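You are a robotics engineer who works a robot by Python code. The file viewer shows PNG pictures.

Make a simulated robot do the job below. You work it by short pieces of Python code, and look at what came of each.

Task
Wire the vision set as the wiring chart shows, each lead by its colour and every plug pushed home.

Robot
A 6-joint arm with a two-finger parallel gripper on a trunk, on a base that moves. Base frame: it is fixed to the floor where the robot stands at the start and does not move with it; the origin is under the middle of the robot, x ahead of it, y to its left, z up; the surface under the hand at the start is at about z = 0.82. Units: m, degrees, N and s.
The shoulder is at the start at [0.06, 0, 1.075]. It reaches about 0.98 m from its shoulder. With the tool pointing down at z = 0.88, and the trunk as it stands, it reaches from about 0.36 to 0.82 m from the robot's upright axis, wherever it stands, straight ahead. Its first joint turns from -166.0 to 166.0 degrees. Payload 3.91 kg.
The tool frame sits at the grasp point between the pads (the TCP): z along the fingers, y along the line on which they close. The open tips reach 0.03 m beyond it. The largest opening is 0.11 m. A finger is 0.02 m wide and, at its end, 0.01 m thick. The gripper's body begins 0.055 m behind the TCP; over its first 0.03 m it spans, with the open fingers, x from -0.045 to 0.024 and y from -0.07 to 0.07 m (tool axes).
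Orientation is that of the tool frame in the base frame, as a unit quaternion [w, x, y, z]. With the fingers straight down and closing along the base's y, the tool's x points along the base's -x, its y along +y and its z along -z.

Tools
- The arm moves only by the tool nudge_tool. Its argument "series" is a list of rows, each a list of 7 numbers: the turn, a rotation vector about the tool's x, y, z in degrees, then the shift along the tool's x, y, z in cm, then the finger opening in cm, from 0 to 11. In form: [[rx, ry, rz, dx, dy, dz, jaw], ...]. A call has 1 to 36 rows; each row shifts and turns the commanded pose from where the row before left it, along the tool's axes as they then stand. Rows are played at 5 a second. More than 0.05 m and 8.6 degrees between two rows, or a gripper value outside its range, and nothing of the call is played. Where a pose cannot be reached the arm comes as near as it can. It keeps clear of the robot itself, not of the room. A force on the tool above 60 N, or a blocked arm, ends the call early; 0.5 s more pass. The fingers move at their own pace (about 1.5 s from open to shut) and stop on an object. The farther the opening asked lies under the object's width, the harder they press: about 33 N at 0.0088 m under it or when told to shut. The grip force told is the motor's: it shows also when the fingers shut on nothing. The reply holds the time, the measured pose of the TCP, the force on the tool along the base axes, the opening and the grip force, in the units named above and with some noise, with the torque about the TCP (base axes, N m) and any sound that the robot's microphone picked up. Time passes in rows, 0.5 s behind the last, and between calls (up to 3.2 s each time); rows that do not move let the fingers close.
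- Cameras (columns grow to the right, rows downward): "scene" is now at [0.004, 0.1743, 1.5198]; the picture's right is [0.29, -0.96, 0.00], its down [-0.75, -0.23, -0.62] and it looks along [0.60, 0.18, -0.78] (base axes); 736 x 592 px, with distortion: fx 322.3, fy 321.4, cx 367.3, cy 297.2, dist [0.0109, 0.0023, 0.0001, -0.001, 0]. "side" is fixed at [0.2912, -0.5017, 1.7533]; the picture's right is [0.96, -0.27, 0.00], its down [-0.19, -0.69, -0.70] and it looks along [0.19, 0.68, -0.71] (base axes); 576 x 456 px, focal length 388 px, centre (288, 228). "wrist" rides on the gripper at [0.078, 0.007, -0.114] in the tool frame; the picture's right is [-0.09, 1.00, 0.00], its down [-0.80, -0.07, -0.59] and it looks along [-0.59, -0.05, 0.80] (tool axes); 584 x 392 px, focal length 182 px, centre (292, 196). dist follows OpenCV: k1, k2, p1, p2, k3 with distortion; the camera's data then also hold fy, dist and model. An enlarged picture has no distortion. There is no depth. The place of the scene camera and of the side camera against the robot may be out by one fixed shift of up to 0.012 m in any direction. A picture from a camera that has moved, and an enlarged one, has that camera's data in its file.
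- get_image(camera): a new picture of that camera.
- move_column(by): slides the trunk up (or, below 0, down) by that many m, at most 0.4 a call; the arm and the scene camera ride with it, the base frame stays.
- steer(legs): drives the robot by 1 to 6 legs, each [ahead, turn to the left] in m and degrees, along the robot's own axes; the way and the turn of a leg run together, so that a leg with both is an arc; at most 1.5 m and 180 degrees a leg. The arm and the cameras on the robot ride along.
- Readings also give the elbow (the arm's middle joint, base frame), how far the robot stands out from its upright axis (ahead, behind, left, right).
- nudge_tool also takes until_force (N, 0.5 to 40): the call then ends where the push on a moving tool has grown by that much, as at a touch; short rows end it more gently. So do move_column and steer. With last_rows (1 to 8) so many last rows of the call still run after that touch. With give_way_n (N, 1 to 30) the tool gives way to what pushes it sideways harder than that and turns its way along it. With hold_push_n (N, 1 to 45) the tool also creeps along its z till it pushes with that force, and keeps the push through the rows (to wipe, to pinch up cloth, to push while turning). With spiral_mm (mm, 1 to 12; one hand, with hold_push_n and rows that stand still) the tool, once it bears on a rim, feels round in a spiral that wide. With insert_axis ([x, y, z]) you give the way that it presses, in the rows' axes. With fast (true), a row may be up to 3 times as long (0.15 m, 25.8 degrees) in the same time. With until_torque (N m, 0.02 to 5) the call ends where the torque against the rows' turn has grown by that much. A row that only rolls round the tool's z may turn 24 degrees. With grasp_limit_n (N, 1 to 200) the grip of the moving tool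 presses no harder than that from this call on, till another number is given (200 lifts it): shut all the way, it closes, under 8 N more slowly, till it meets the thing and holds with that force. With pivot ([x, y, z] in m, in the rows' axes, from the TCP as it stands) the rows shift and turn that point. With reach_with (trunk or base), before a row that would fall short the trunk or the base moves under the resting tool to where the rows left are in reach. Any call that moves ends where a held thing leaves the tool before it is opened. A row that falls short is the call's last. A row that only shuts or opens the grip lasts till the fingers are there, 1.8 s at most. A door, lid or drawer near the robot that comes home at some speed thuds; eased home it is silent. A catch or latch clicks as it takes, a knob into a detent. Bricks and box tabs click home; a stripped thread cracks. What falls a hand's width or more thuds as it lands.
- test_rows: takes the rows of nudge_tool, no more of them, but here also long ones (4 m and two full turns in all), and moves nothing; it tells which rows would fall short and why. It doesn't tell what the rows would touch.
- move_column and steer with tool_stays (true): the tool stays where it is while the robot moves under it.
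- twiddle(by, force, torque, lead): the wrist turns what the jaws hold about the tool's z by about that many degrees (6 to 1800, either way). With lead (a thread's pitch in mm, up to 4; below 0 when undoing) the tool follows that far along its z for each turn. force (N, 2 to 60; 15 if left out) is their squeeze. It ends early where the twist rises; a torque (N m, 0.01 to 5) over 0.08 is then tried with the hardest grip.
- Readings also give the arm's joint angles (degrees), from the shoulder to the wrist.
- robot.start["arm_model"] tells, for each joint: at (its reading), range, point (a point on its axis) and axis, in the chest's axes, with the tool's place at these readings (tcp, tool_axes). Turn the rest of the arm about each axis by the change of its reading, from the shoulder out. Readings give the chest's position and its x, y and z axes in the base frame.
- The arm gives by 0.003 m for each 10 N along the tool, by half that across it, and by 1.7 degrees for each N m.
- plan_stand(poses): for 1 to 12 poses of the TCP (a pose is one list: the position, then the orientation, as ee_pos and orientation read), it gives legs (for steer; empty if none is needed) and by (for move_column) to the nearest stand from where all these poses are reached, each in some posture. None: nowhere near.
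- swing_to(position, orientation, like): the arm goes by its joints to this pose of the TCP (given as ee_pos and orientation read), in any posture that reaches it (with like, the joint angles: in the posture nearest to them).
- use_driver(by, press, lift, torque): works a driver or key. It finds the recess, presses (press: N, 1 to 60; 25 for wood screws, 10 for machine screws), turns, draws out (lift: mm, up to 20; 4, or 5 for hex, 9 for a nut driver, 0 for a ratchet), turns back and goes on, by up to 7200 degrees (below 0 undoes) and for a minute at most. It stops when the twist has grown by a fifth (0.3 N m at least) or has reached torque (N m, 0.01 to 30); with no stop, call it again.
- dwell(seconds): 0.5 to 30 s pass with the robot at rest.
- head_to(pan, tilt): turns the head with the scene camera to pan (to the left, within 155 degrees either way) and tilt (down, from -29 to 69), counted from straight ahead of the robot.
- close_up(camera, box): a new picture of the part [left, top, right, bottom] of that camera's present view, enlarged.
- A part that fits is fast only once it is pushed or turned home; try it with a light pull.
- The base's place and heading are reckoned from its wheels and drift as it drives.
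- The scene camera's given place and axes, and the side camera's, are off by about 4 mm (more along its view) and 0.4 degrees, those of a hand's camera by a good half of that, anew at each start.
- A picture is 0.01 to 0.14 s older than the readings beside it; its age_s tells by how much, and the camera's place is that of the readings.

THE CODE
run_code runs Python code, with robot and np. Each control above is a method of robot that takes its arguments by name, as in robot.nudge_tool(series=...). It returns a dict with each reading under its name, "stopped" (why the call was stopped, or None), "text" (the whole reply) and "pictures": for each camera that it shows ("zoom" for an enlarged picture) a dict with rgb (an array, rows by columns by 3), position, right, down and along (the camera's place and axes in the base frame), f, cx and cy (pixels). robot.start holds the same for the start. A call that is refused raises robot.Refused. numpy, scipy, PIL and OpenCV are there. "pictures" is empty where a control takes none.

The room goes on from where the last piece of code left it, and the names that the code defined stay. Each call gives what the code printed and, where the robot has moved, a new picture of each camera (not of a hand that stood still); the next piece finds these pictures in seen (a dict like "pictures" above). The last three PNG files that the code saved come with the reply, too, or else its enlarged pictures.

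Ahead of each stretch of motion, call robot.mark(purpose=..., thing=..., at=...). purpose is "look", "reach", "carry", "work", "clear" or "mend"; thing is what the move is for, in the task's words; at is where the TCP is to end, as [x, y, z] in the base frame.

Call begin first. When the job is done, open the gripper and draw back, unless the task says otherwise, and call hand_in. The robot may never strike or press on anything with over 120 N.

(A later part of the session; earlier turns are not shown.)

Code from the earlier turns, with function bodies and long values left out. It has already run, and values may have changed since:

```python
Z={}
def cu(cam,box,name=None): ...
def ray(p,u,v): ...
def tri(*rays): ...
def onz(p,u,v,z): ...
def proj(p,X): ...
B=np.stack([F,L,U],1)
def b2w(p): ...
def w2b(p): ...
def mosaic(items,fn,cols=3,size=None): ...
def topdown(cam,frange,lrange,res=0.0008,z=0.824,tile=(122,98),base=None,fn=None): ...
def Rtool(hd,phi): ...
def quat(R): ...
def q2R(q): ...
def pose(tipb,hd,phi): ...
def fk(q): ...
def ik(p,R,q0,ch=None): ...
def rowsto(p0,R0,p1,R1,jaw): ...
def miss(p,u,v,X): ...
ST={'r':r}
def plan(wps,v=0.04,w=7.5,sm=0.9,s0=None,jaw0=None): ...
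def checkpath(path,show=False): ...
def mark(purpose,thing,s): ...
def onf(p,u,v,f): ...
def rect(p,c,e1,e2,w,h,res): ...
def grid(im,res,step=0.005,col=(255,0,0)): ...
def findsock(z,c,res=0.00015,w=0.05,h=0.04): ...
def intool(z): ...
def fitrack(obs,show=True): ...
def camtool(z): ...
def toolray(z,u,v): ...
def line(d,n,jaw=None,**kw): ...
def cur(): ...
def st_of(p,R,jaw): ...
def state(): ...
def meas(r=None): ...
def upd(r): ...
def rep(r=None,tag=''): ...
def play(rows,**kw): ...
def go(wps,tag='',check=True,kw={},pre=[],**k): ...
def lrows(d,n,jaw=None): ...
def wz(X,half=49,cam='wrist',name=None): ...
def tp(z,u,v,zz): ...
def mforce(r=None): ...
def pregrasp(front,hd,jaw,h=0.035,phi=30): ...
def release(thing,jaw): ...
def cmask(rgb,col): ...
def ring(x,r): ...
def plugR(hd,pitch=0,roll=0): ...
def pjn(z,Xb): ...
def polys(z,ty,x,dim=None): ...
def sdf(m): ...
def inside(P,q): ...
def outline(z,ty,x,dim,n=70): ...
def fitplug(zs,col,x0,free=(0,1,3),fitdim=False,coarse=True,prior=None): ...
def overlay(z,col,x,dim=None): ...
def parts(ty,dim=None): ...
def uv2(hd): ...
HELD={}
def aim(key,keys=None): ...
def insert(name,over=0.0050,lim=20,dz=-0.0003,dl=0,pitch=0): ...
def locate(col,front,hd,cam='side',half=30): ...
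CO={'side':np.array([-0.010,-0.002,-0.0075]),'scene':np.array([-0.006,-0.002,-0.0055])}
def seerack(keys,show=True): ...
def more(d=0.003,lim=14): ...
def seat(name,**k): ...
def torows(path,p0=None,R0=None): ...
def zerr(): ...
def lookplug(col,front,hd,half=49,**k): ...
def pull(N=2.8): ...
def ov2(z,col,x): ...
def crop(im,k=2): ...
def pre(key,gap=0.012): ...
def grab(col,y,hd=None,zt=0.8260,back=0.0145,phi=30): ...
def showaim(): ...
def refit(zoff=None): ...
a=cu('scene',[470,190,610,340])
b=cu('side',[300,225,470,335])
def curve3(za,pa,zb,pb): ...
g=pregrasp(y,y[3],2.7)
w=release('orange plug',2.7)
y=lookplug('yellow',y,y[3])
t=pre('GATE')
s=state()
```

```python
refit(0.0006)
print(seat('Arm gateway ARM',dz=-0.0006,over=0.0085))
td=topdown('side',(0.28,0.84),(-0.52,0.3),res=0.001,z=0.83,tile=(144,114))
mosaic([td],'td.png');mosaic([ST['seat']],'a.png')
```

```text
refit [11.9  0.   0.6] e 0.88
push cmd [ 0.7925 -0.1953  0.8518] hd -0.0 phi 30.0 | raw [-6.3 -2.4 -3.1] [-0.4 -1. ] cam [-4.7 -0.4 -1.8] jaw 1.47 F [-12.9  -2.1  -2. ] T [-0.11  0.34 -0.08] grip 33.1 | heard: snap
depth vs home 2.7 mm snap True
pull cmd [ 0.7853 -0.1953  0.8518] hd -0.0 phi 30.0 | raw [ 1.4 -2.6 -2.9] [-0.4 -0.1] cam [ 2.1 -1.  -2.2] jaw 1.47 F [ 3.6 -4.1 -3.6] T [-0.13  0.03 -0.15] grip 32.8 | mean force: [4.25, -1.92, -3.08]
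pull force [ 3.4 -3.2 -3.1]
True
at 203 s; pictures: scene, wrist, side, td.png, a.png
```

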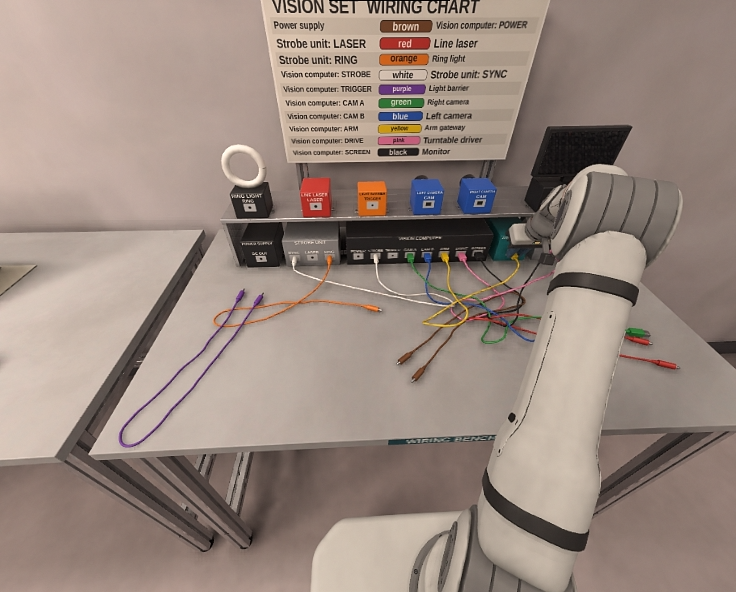

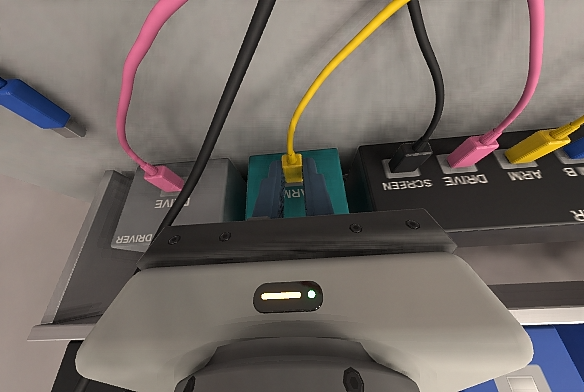

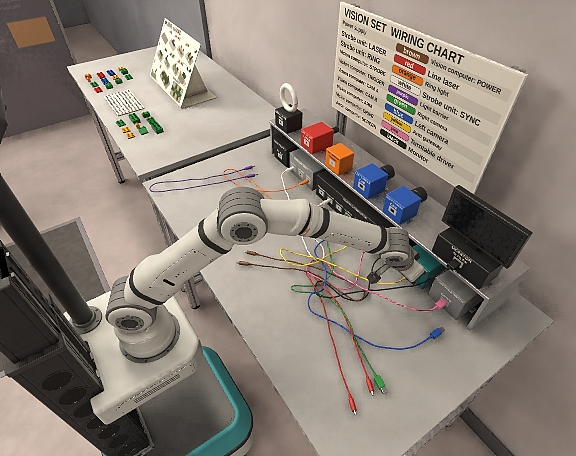

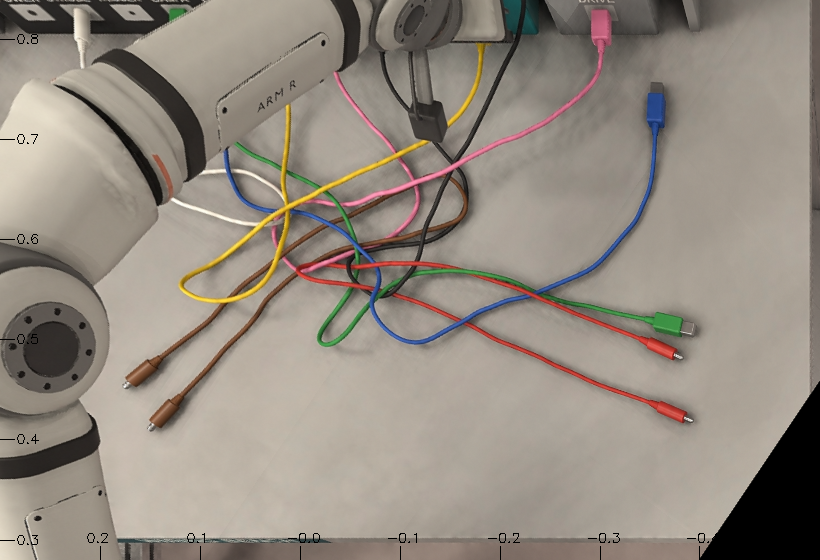

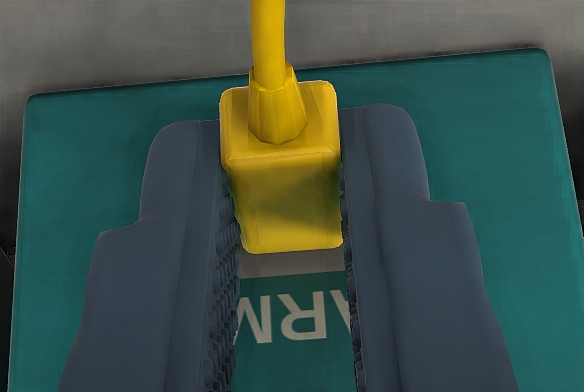

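```python
y=locate('green',[0.515,-0.382],-100);ov=ST['ov'];yr=locate('red',[0.487,-0.372],-112)
g=pregrasp(y,y[3],2.3)
w=release('yellow plug',2.9);mark('reach','green plug',g)
go([w,(0.725,-0.16,0.955,-8,30,2.9,0.03),(0.62,-0.22,0.99,-45,30,2.3),(0.52,-0.36,0.91,-92,30,2.3),g+[0.02]],'pre')
y=lookplug('green',y,y[3]);ov=ov2(ST['z'],'green',y);yr=lookplug('red',yr,yr[3]);mosaic([ov,ST['ov']],'a.png',cols=2)
for d in (0,0.014,0.028,0.04): print(plugR(y[3]).T@(yr[:3]-uv2(yr[3])*d-y[:3]))
```

```text
located green [ 0.5014 -0.3839  0.8262] hd -103.0 e 0.21
located red [ 0.4747 -0.3772  0.826 ] hd -114.5 e 0.42
rows 21 ikerr 0.0 maxstep 10 min|q6| 38 max [40. 42.  0. 97. 37. 48. 87.]
pre cmd [ 0.5041 -0.3722  0.861 ] hd -103.0 phi 30.0 | raw [-0.3 -0.   0.1] [-0.2  0.1] cam [ 0.9 -1.8  0.9] jaw 2.26 F [-0.7  0.9 -0.8] T [-0.    0.02  0.01] grip 0.2 | 
plug green [ 0.5055 -0.385   0.8258] hd -102.5 e 1.32
plug red [ 0.4783 -0.3778  0.8256] hd -114.3 e 0.53
[-0.0012 -0.0281 -0.0002]
[-0.0149 -0.0252 -0.0002]
[-0.0286 -0.0223 -0.0002]
[-0.0404 -0.0199 -0.0002]
at 209 s; pictures: scene, wrist, side, a.png
```

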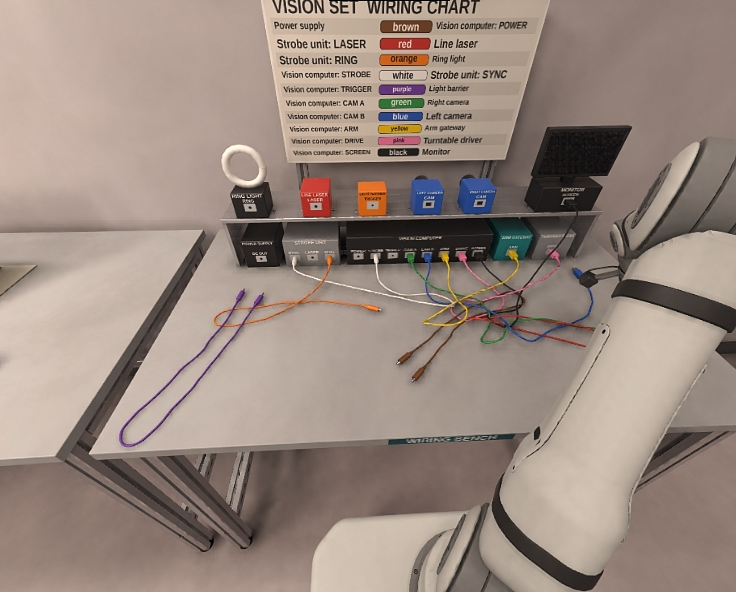

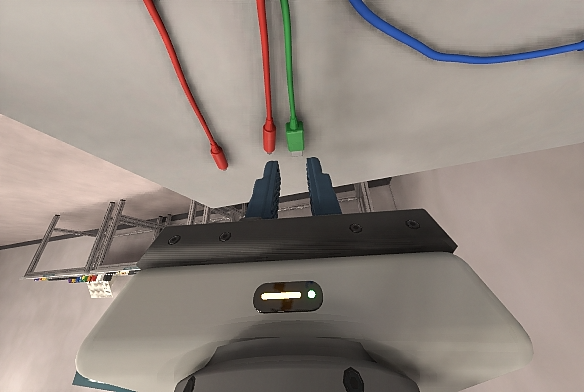

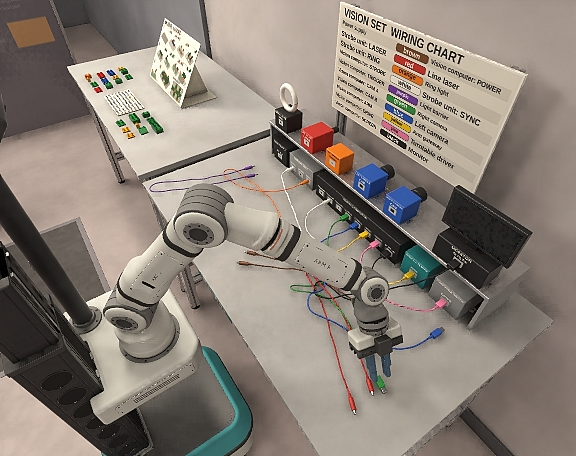

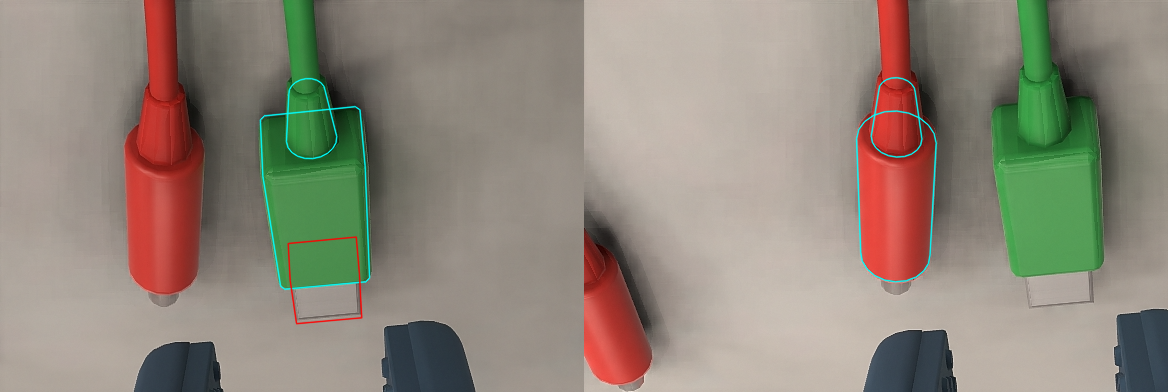

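```python
y2=y.copy();y2[:3]+=uv2(y[3]+90)*0.0020
grab('green',y2,back=0.0155)
t=pre('RCAM');s=state();mark('carry','green plug to Right camera',t)
go([(s[0]+0.002,s[1]+0.006,0.875,s[3],30,0,0.02),(0.525,-0.29,0.975,-80,30,0),(0.60,-0.13,1.03,-25,30,0),(0.70,-0.075,1.015,-3,30,0),(t[0]-0.018,t[1],t[2]+0.002,0,30,0,0.022),t+[0.015]],'carry',v=0.032)
aim('RCAM');showaim()
```

```text
down cmd [ 0.5108 -0.3703  0.8256] hd -102.5 phi 30.0 | raw [ 1.8 -0.6  8.8] [0.4 0.8] cam [ 2.3 -0.3  9.6] jaw 2.22 F [ 4.3 -4.5 19.4] T [-0.2   0.3   0.13] grip 0.0 | 
grip cmd [ 0.5108 -0.3703  0.8299] hd -102.5 phi 30.0 | raw [-0.1  1.   1.9] [0.2 0.2] cam [1.6 0.2 1.4] jaw 1.50 F [ 0.5 -0.4  3.8] T [-0.04 -0.03  0.01] grip 32.6 | mean force: [1.98, -0.74, 3.86]
held [7.9 0.2 1.2] e 1.46 free z [12.4  0.2 -3.1] e 0.74
rows 23 ikerr 0.0 maxstep 9 min|q6| 41 max [ 40.  33.   0. 104.  39.  49.  90.]
carry cmd [ 0.7652 -0.0708  1.0008] hd -0.0 phi 30.0 | raw [-0.8 -1.6 -0.6] [-0.4 -0. ] cam [ 1.2 -0.8  0.3] jaw 1.50 F [-0.4  0.3 -0.8] T [-0.03  0.02  0.02] grip 32.7 | 
seen ['TRIG', 'LCAM', 'RCAM']
socket RCAM [ 0.7985 -0.0704  1.0019] shift [ 0.7  0.4 -0.1] yaw 0.44 roll -0.38 res 1.1
plug slip [-4.1  0.8  0. ] pitch -7.6 e 1.57
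at 216 s; pictures: scene, wrist, side, a.png
```

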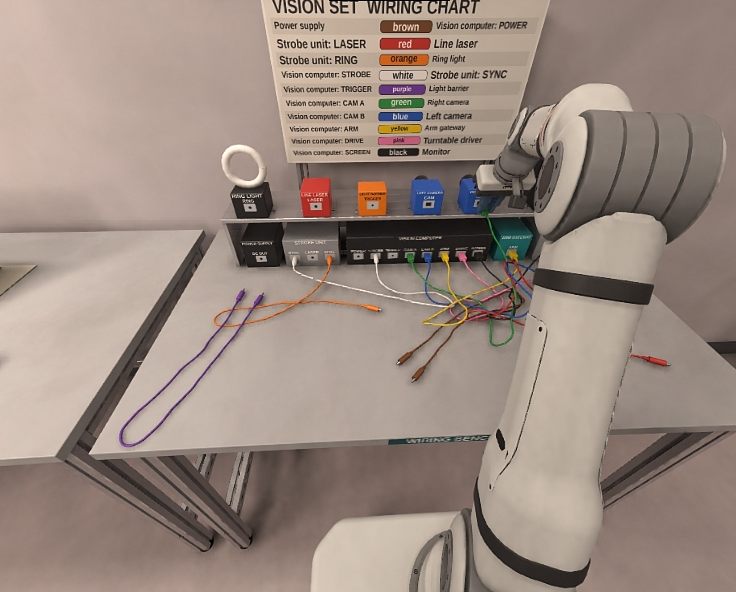

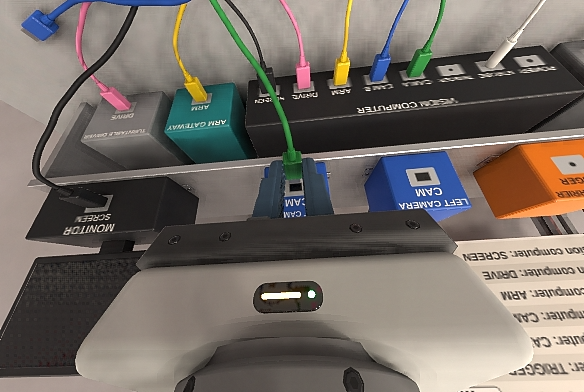

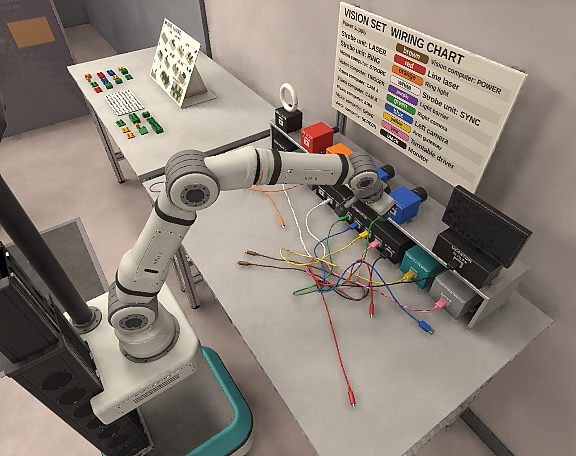

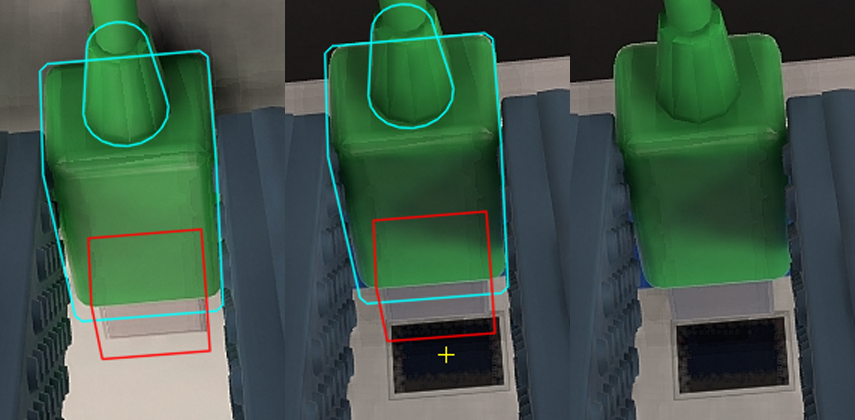

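```python
s=state();ims=[]
for zo,free in [(-0.0053,(0,1)),(-0.0053,(0,1,4)),(-0.004,(0,1,4)),(-0.004,(0,1,2,3,4))]:
    x=np.r_[s[:3]+[0.017,0,zo],0,0,0];y,d,e=fitplug([ST['aimz']],'green',x,free=free,coarse=False);print(np.round((y[:3]-s[:3])*1e3,1),y[3:],e)
    ims.append(crop(ov2(ST['aimz'],'green',y),2))
mosaic(ims,'a.png',cols=4)
a=wz(s[:3]+[0.02,0,0.012],22,'side');b=wz(s[:3]+[0.01,0,0.004],30,'scene');mosaic([a['rgb'],b['rgb']],'b.png',cols=2)
```

```text
[16.5 -0.  -5.3] [0. 0. 0.] 0.6985829770565033
[16.3 -0.  -5.3] [ 0.     -0.6841  0.    ] 0.5182965397834778
[13.8  0.2 -4. ] [ 0.     -2.0163  0.    ] 0.7134647369384766
[13.3  0.1 -3.7] [-0.3589 -2.2881  0.    ] 0.6425400376319885
at 216 s; pictures: a.png, b.png
```

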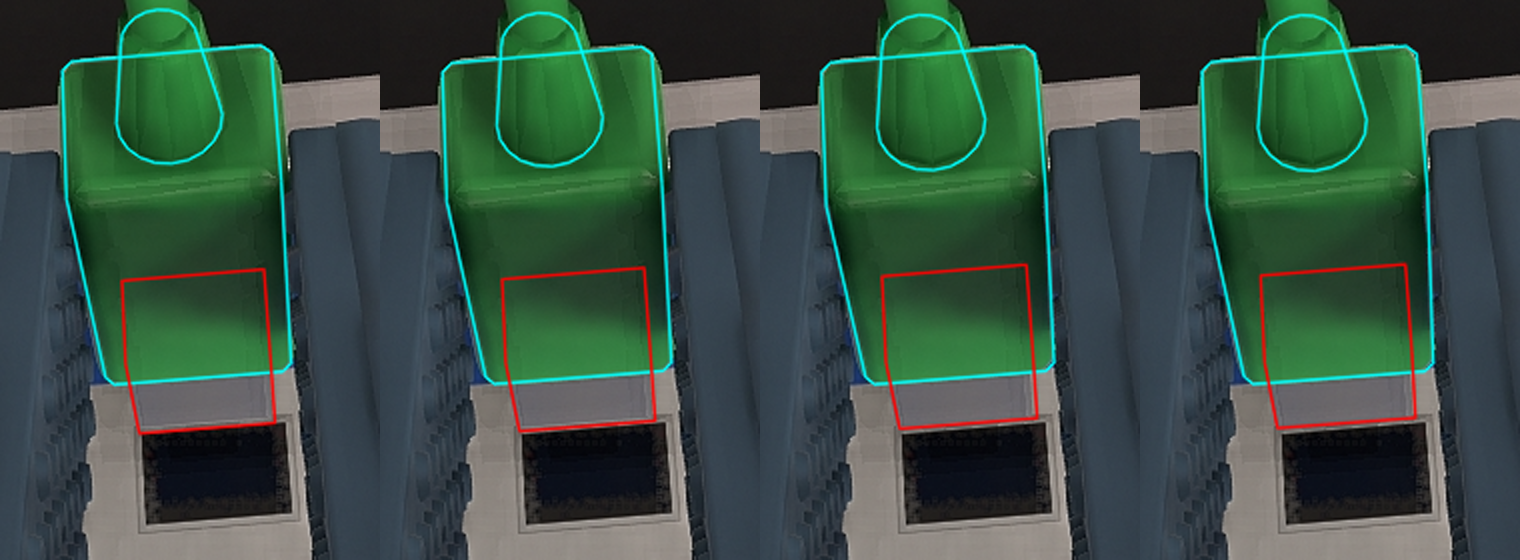

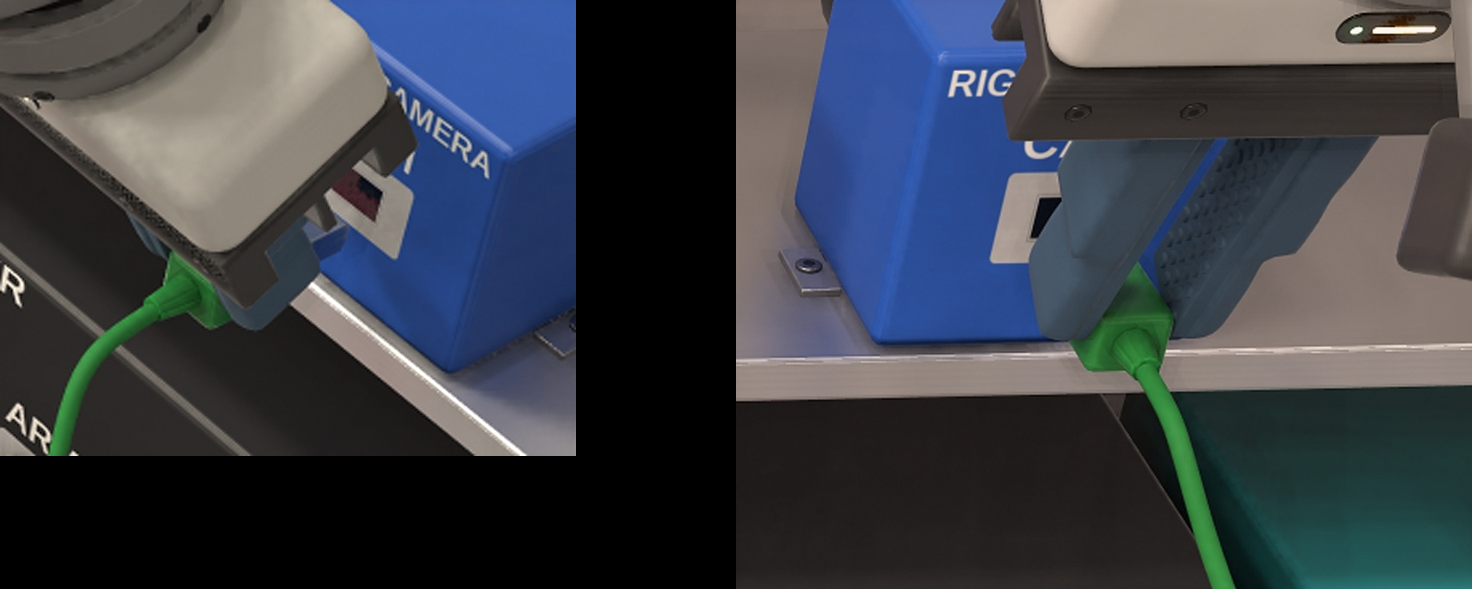

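```python
HELD['off']=np.array([0.0162,0,-0.0052]);ST['lat']=0.0001
print(seat('Right camera CAM',dz=-0.0005,over=0.008))
td=topdown('side',(0.28,0.84),(-0.52,0.3),res=0.0008,z=0.83,tile=(110,87))
mosaic([td],'td.png');mosaic([ST['seat']],'a.png')
```

```text
push cmd [ 0.7903 -0.0705  1.0066] hd 0.4 phi 30.0 | raw [-5.9 -2.9 -2.1] [-0.2 -0.9] cam [-5.  -0.8 -1.5] jaw 1.50 F [-13.3  -2.1  -2.1] T [-0.02  0.42 -0.03] grip 32.7 | heard: snap
depth vs home 2.3 mm snap True
pull cmd [ 0.7834 -0.0706  1.0066] hd 0.4 phi 30.0 | raw [ 0.7 -2.3 -1.2] [-0.3 -0. ] cam [ 2.6 -0.5 -1.5] jaw 1.50 F [ 1.6  0.3 -1.3] T [-0.04 -0.01 -0.03] grip 33.1 | mean force: [1.26, 0.17, -1.33]
pull force [ 1.2 -0.2 -1.3]
pull force [ 4.6 -0.2 -1.2]
True
at 222 s; pictures: scene, wrist, side, td.png, a.png
```

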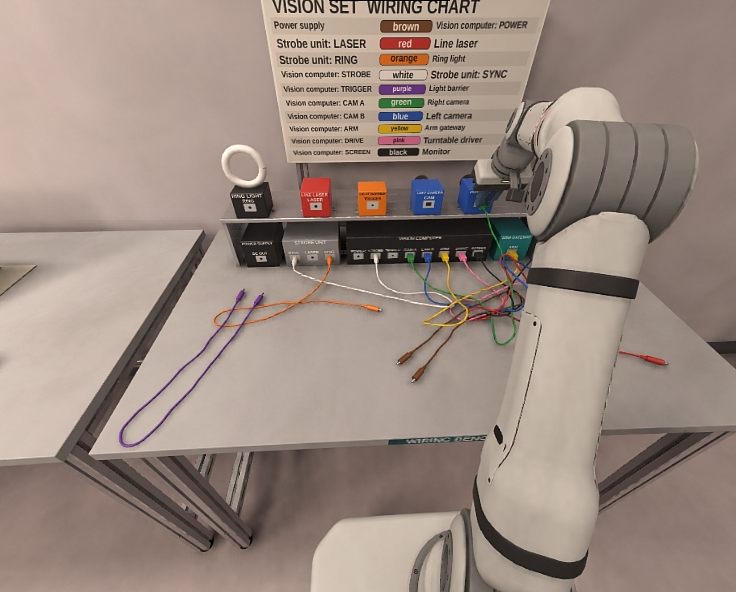

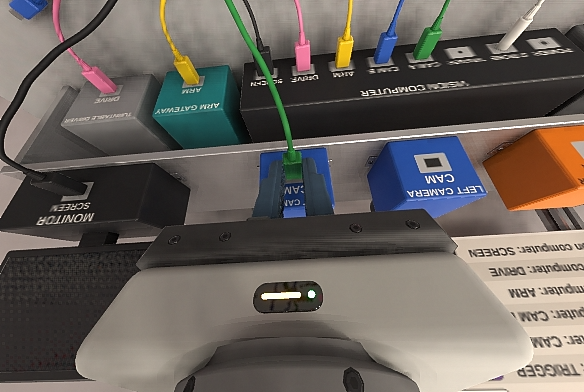

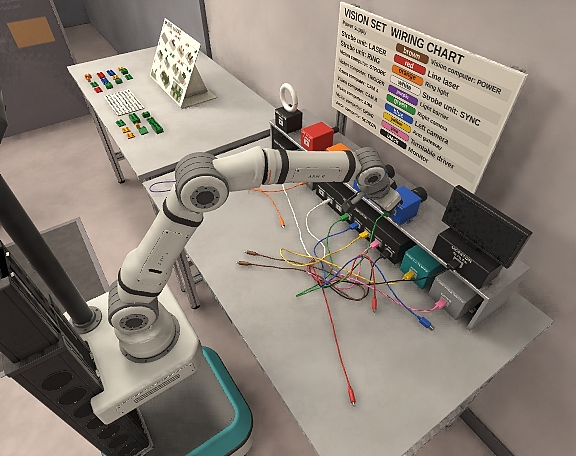

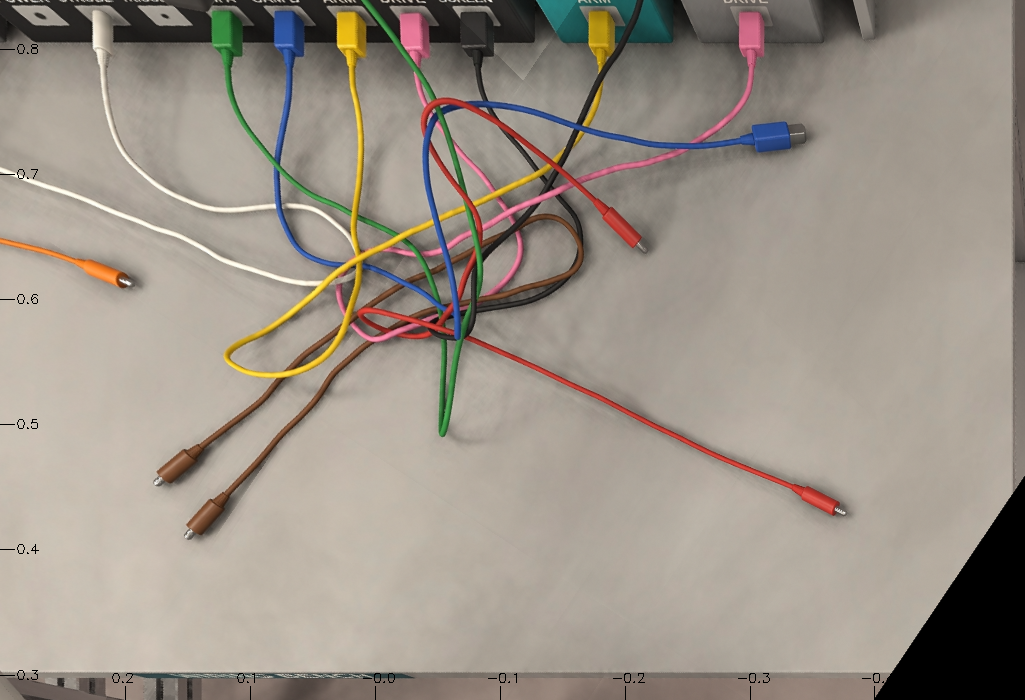

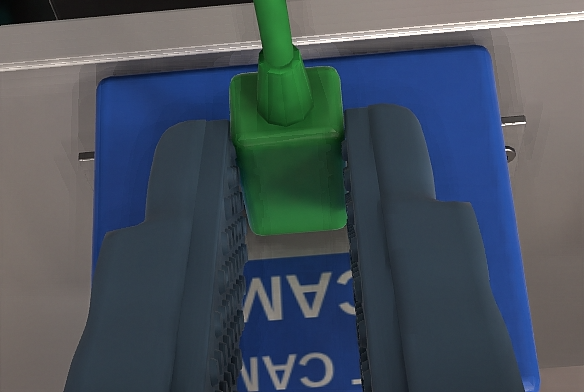

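```python
a=cu('side',[345,235,445,340]);b=cu('side',[405,305,450,340]);c=cu('side',[352,285,397,320]);d=cu('wrist',[0,0,150,100])
Z['u1'],Z['u2'],Z['u3'],Z['u4']=a,b,c,d
mosaic([a['rgb'],b['rgb'],c['rgb'],d['rgb']],'a.png',cols=2)
```

```text
at 222 s; pictures: a.png
```

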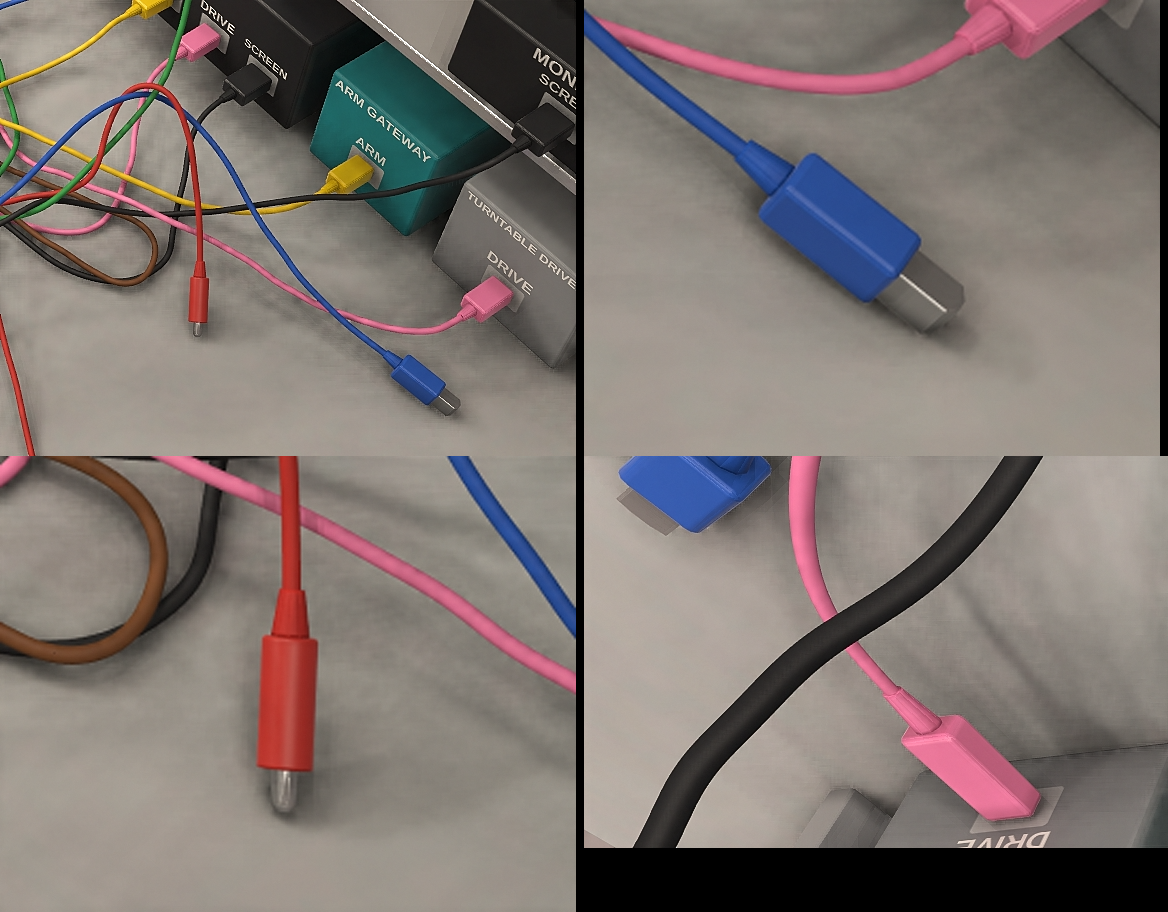

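```python
z=Z['u3'];tipm=w2b(onz(z,283,348,0.8275+0.0028));print(tipm)
o,d=ray(z,291,133);o=w2b(o);d=w2b(d)
for t_ in np.arange(1.00,1.10,0.005):
    P=o+d*t_;v=tipm-P
    if np.linalg.norm(v)<0.06: print(round(t_,3),P,'len %.4f hd %.1f pitch %.1f'%(np.linalg.norm(v),np.degrees(np.arctan2(v[1],v[0])),np.degrees(np.arcsin(v[2]/np.linalg.norm(v)))))
def ontable(z,col,x,tz):
    return x
best=[]
for p0 in (0,-15,-30,-45):
    a=plugR(-135,p0)[:,0];x=np.r_[tipm-a*0.0085,-135,p0,0]
    y,d,e=fitplug([z],'red',x,free=(0,1,3),coarse=False);print(p0,y,e);best.append(ov2(z,'red',y)[80:400,200:380])
mosaic(best,'a.png',cols=4)
```

```text
[ 0.6398 -0.2163  0.8303]
1.08 [ 0.6452 -0.2     0.8865] len 0.0588 hd -108.2 pitch -73.1
1.085 [ 0.6476 -0.1983  0.8825] len 0.0558 hd -113.4 pitch -69.5
1.09 [ 0.6501 -0.1966  0.8785] len 0.0531 hd -117.5 pitch -65.3
1.095 [ 0.6525 -0.1949  0.8745] len 0.0507 hd -120.7 pitch -60.7
1.1 [ 0.655  -0.1932  0.8705] len 0.0487 hd -123.3 pitch -55.6
0 [   0.6481   -0.2079    0.8303 -134.8224    0.        0.    ] 0.2083747610449791
-15 [   0.6459   -0.2097    0.8325 -132.7443  -15.        0.    ] 0.2559240758419037
-30 [   0.6437   -0.2115    0.8346 -130.5155  -30.        0.    ] 0.26523770130296337
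-45 [   0.643    -0.2118    0.8363 -127.3461  -45.        0.    ] 0.4858161211013794
at 222 s; pictures: a.png
```

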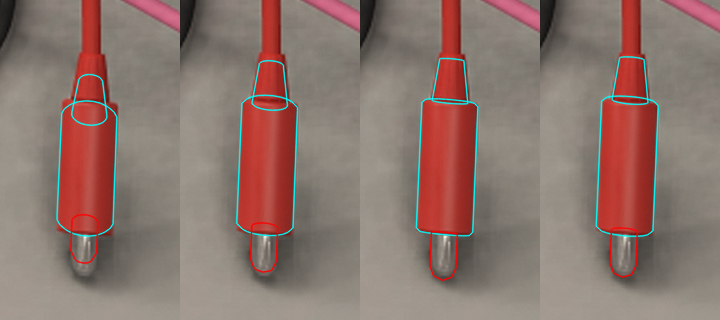

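```python
yr=np.array([0.6433,-0.2117,0.8353,-129,-36,0]);yr[:3]+=CO['side']
c=yr[:3]-plugR(*yr[3:])[:,0]*0.015;print(c)
g=[c[0],c[1],0.875,-129,-5,2.8]
w=release('green plug',2.9);mark('reach','red plug',g)
go([w,(0.695,-0.14,1.03,-45,20,2.9,0.03),(0.645,-0.197,0.95,-118,-2,2.9),g[:5]+[2.9,0.02]],'pre')
zw=wz(c,49);zs=wz(c-CO['side'],22,'side')
mosaic([ov2(zw,'red',yr),zs['rgb']],'a.png',cols=2)
```

```text
[ 0.6409 -0.2043  0.8366]
rows 25 ikerr 0.0 maxstep 9 min|q6| 50 max [32. 36.  0. 77. 11. 80. 96.]
pre cmd [ 0.6409 -0.2043  0.875 ] hd -129.0 phi -5.0 | raw [-0.2 -2.  -2.1] [-0.3  0.2] cam [ 0.5 -2.6 -1.3] jaw 2.87 F [ 0.7  0.5 -1.1] T [ 0.02 -0.01  0.01] grip 0.0 |
at 228 s; pictures: scene, wrist, side, a.png
```

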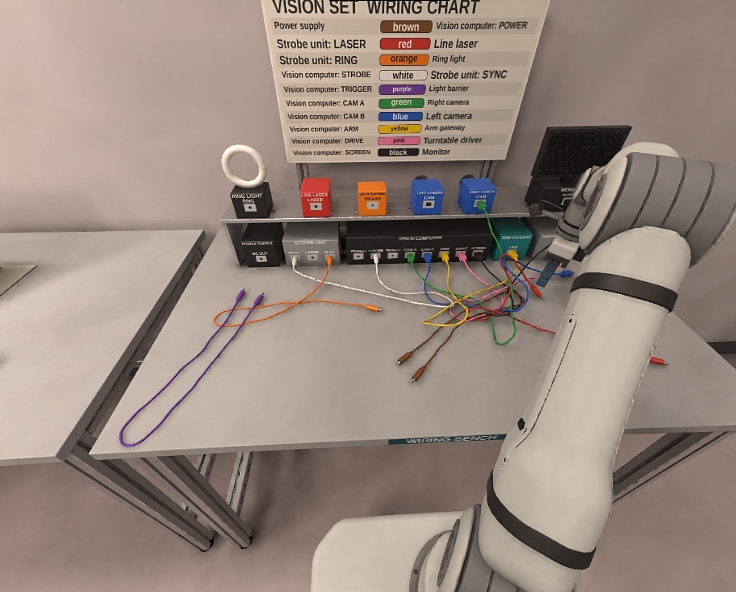

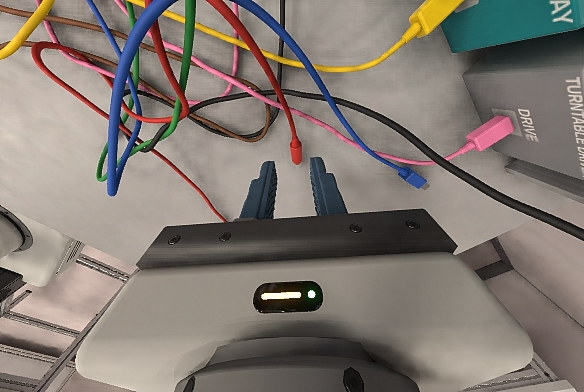

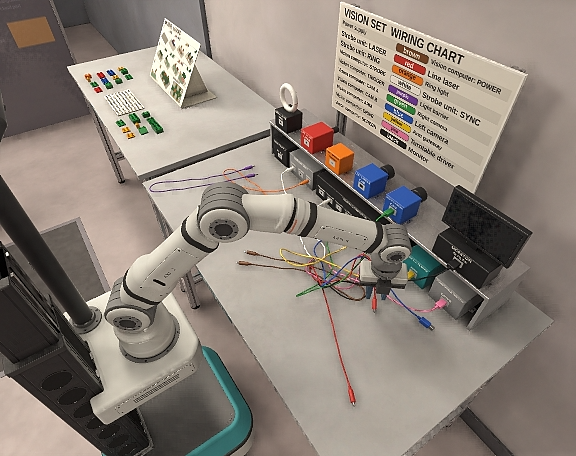

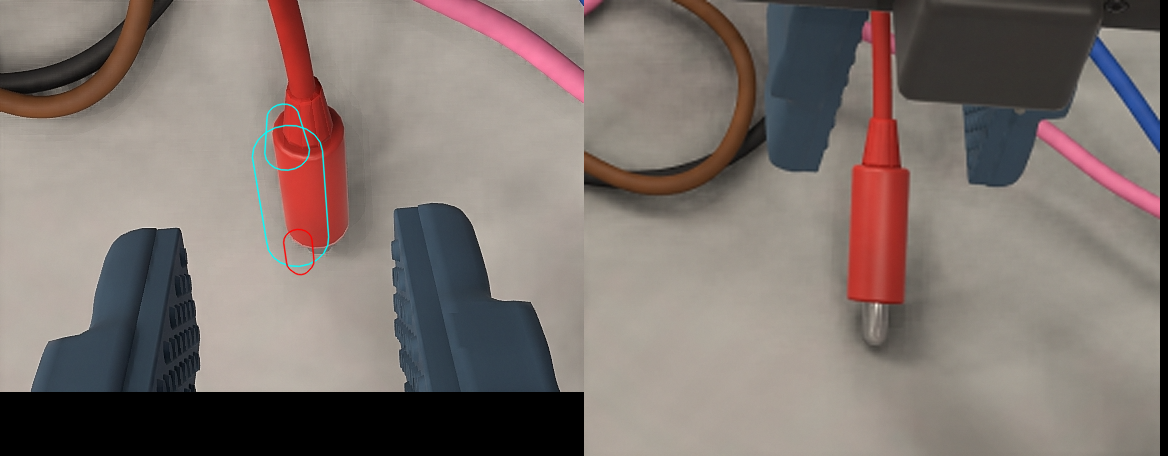

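```python
zc=wz(c-CO['scene'],30,'scene')
def shifted(z,cam):
    z=dict(z);s=state();m=0.6*meas()[:3]+0.4*st_of(*ST['cam'],0)[:3];z['position']=z['position']+b2w(CO[cam]+s[:3]-m);return z
def fitmulti(zs,col,x,free=(0,1,2,3,4)):
    """zs[0] sets the place; the other views may slide, and give only the angles"""
    x=np.array(x,float);zs=[dict(z) for z in zs]
    for it in range(3):
        x,_,e=fitplug([zs[0]],col,x,free=(0,1),coarse=(it==0))
        for z in zs[1:]:
            y,_,e=fitplug([z],col,x,free=(0,1),coarse=(it==0));z['position']=z['position']+b2w(x[:3]-y[:3])
            if it==0: print('view off',np.round((y-x)[:3]*1e3,1))
        x,_,e=fitplug(zs,col,x,free=[k for k in free if k!=2],coarse=False);print(x,'e %.2f'%e)
    return x,zs
x0=yr.copy();x0[2]=0.8228+0.0085*np.sin(np.radians(36))-zerr()
yr2,zs3=fitmulti([zw,shifted(zs,'side'),shifted(zc,'scene')],'red',x0)
mosaic([ov2(z,'red',yr2)[:400] for z in zs3],'a.png',cols=3)
```

```text
view off [-5.7  1.1  0. ]
view off [-4.7 -1.3  0. ]
[   0.639    -0.2128    0.8296 -129.0321  -36.4674    0.    ] e 0.46
[   0.639    -0.2128    0.8296 -128.9827  -36.7436    0.    ] e 0.44
[   0.639    -0.2128    0.8296 -128.9536  -36.9285    0.    ] e 0.42
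at 228 s; pictures: none, as the robot has not moved
```

```python
def fitheld(z,col,off,Rp,free=(0,1)):
    """fit in the plug's own frame; Rp: its axes in the bench frame"""
    s=state();zz=dict(z);A=B@Rp.T@B.T;o=b2w(s[:3])
    zz['position']=o+A@(z['position']-o)
    for k in('right','down','along'): zz[k]=A@z[k]
    y,d,e=fitplug([zz],col,np.r_[s[:3]+off,0,0,0],free=free,coarse=False);return y[:3]-s[:3],y[3:],e,ov2(zz,col,y)
Rp=plugR(yr2[3],yr2[4]);off=np.array([0.0155,0,0.003]);c=yr2[:3]-Rp@off;g=[*c,-129,-7,ST['jaw']];print(g)
mark('reach','red plug',g)
go([[c[0],c[1],c[2]+0.02,-129,-7,ST['jaw']],g],'down',v=0.012,sm=0.7)
play(lrows((0,0,0),2,0));rep(tag='grip')
z=wz(state()[:3]);o,a_,e,im=fitheld(z,'red',off,Rp);print(o,a_,e)
o2,a2,e2,im2=fitheld(z,'red',off,Rp,(0,1,4));print(o2,a2,e2)
HELD.update(col='red',off=o,z=z,ov=im,phi=30)
mosaic([crop(im,1.5),crop(im2,1.5),wz(c-CO['side'],22,'side')['rgb'][:420]],'a.png',cols=3)
```

```text
[np.float64(0.6479705754990558), np.float64(-0.20172022838945405), np.float64(0.8365024743640965), -129, -7, 2.9]
rows 6 ikerr 0.0 maxstep 1 min|q6| 62 max [32. 39.  0. 79.  8. 66. 96.]
down cmd [ 0.648  -0.2017  0.8365] hd -129.0 phi -7.0 | raw [-1.3 -1.9 -1.7] [-0.2 -0.1] cam [ 0.  -2.3 -1.7] jaw 2.87 F [ 0.3  0.5 -0.6] T [-0.01 -0.02  0.01] grip 0.1 | 
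grip cmd [ 0.648  -0.2017  0.8365] hd -129.0 phi -7.0 | raw [-1.1 -2.  -2.1] [-0.2 -0.1] cam [ 0.2 -2.4 -2.1] jaw 1.03 F [0.2 0.6 0.7] T [ 0.01 -0.    0.01] grip 32.7 | mean force: [-0.16, 0.02, 0.19]
[0.0165 0.0002 0.003 ] [0. 0. 0.] 1.6112827062606812
[0.0174 0.0001 0.003 ] [0.    2.182 0.   ] 1.254455804824829
at 231 s; pictures: scene, wrist, side, a.png
```

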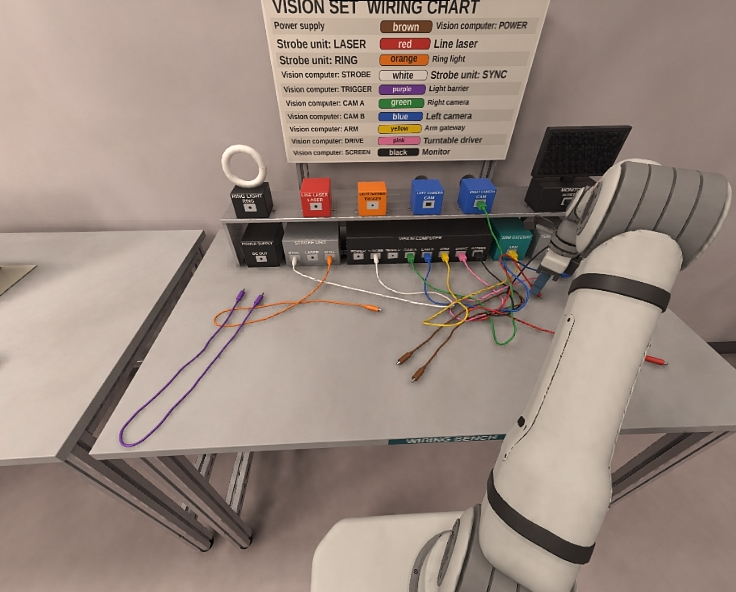

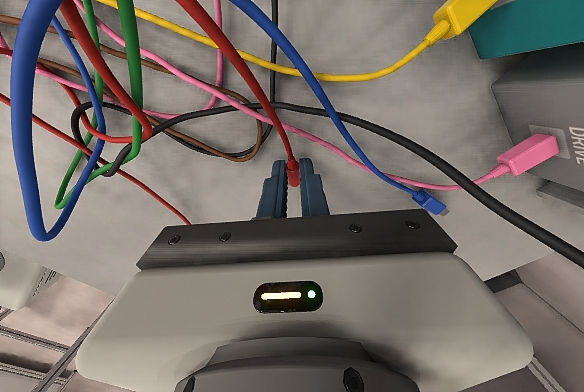

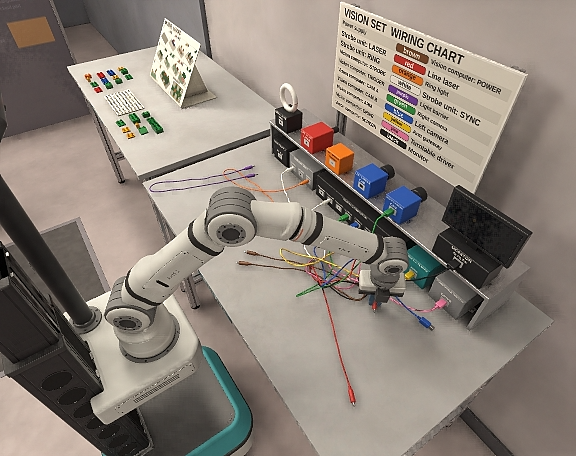

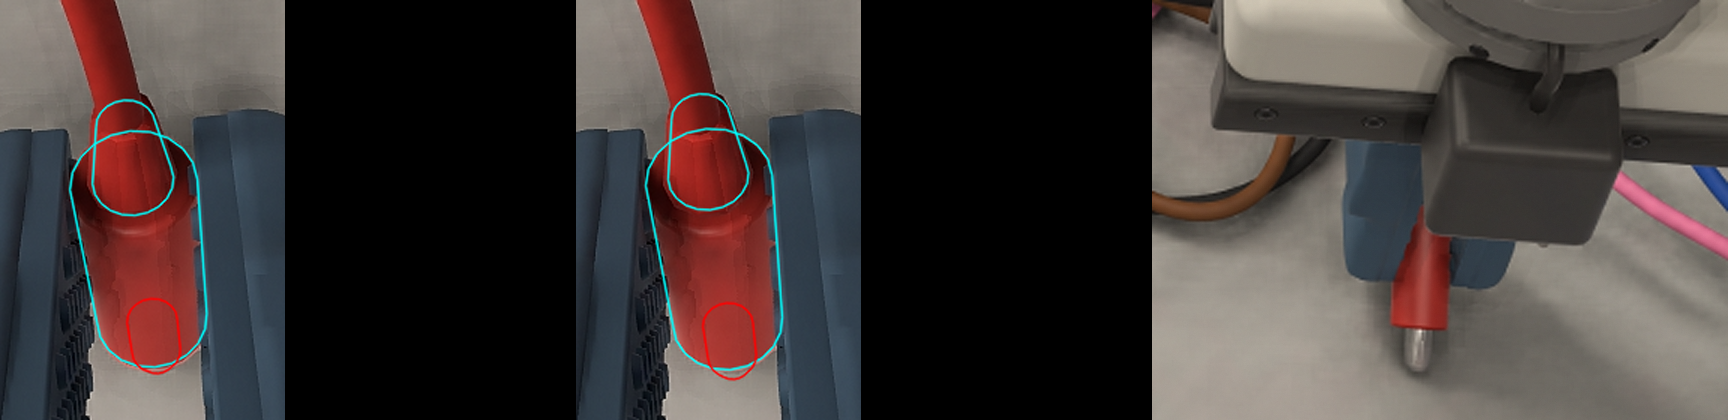

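```python
t=pre('S_LASER');s=state();mark('carry','red plug to Strobe unit LASER',t)
go([(s[0]-0.005,s[1],0.90,s[3]+3,-3,0,0.025),(0.615,-0.16,1.01,-100,10,0),(0.575,0.0,1.02,-35,25,0),(0.64,0.21,0.95,15,30,0),(0.715,0.35,0.895,12,30,0,0.028),(t[0]-0.018,t[1],t[2]+0.012,2,30,0,0.02),t+[0.013]],'carry',v=0.032,w=7.8)
aim('S_LASER');showaim()
td=topdown('scene',(0.28,0.84),(-0.52,0.15),res=0.0008,z=0.828);mosaic([td],'td.png')
```

```text
rows 35 ikerr 0.0 maxstep 8 min|q6| 29 max [ 32.  38.   0. 113.  24.  78.  95.]
carry cmd [0.7573 0.3644 0.848 ] hd -0.0 phi 30.0 | raw [-0.5 -4.1  0.2] [-0.  -0.3] cam [ 1.5 -2.  -0.5] jaw 1.01 F [-0.6 -0.5 -0.2] T [-0.02  0.03  0.07] grip 33.1 | 
seen ['PSU', 'POWER', 'TRIG']
socket S_LASER [0.7957 0.3667 0.8513] shift [-0.1  2.3  0.3] yaw 0.07 roll -0.36 res 0.7
plug slip [ 1.1 -0.1  0. ] pitch 2.7 e 1.43
at 239 s; pictures: scene, wrist, side, a.png, td.png
```

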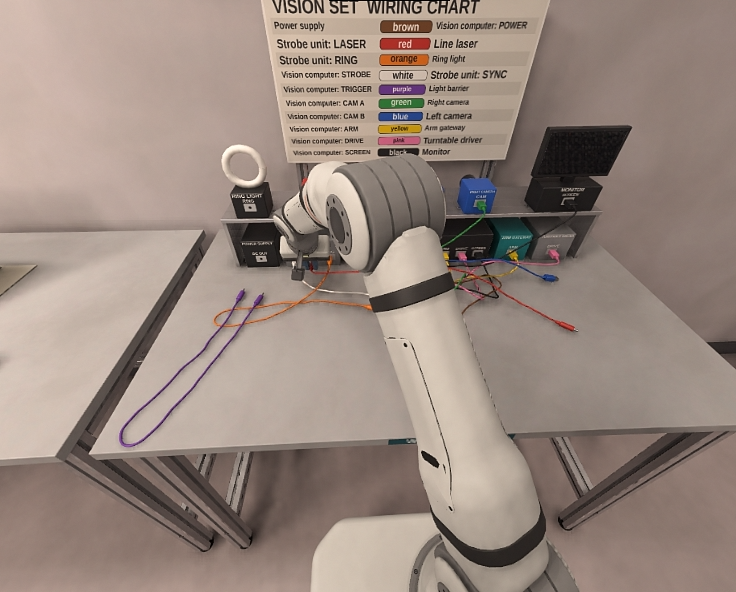

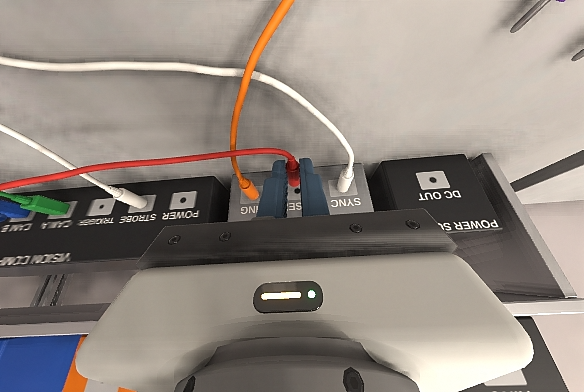

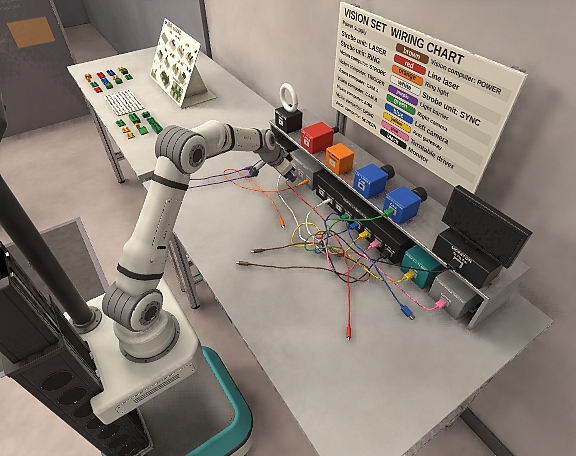

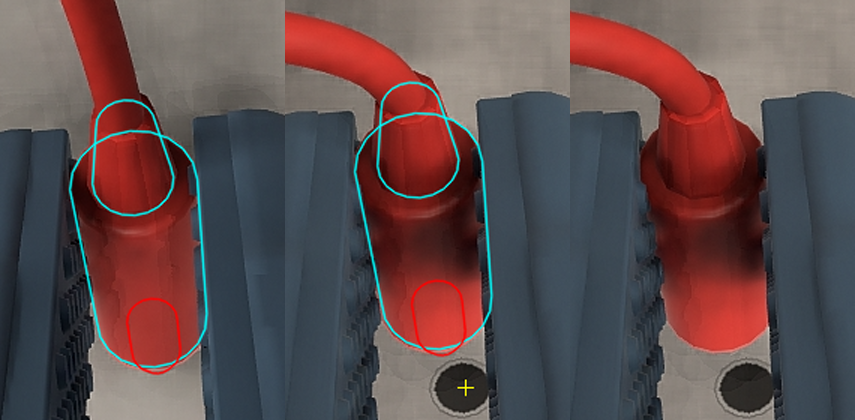

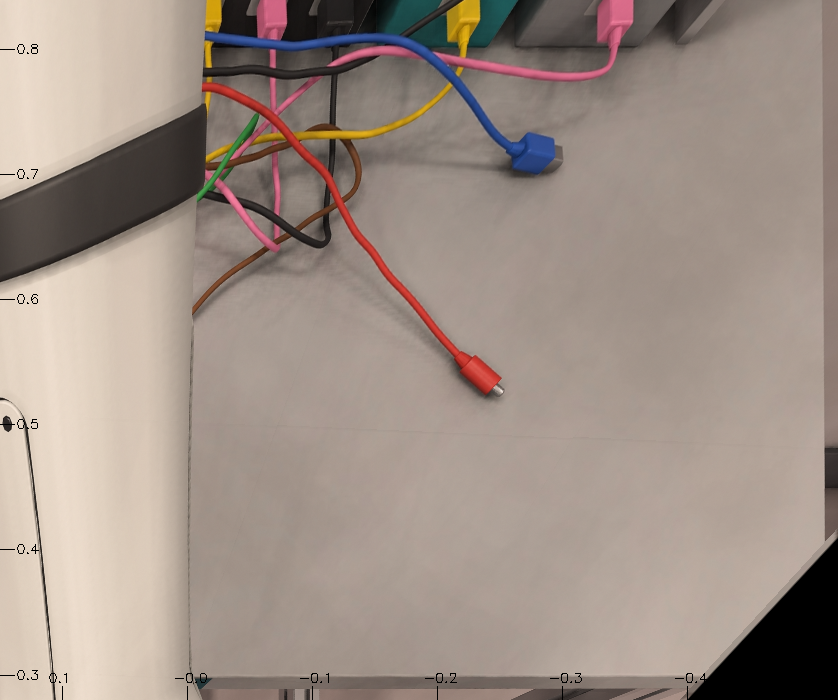

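```python
HELD['off']=np.array([0.0165,0,0.0028]);ST['lat']=0.0
print(seat('Strobe unit LASER',dz=-0.0003,over=0.0078,pitch=1))
a=cu('side',[280,180,420,290]);b=cu('side',[310,205,390,268]);c=cu('wrist',[0,60,300,260]);mosaic([a['rgb'],b['rgb'],c['rgb'],ST['seat']],'a.png',cols=2)
```

```text
push cmd [0.787  0.3667 0.8482] hd 0.1 phi 31.0 | raw [-5.9 -3.4 -1. ] [-0.2 -1. ] cam [-5.3 -1.5 -0. ] jaw 1.04 F [-18.6  -4.4   1.5] T [-0.1   0.34 -0.06] grip 33.1 | heard: snap
depth vs home 2.1 mm snap True
pull cmd [0.7774 0.3667 0.8482] hd 0.1 phi 31.0 | raw [ 3.8 -3.4 -1.2] [-0.4  0.1] cam [ 3.6 -2.2 -0. ] jaw 1.04 F [ 4.2 -5.2  1.6] T [-0.12 -0.07 -0.12] grip 33.3 | mean force: [4.99, -3.96, -0.07]
pull force [ 3.5 -5.3 -0.1]
True
at 243 s; pictures: scene, wrist, side, a.png
```

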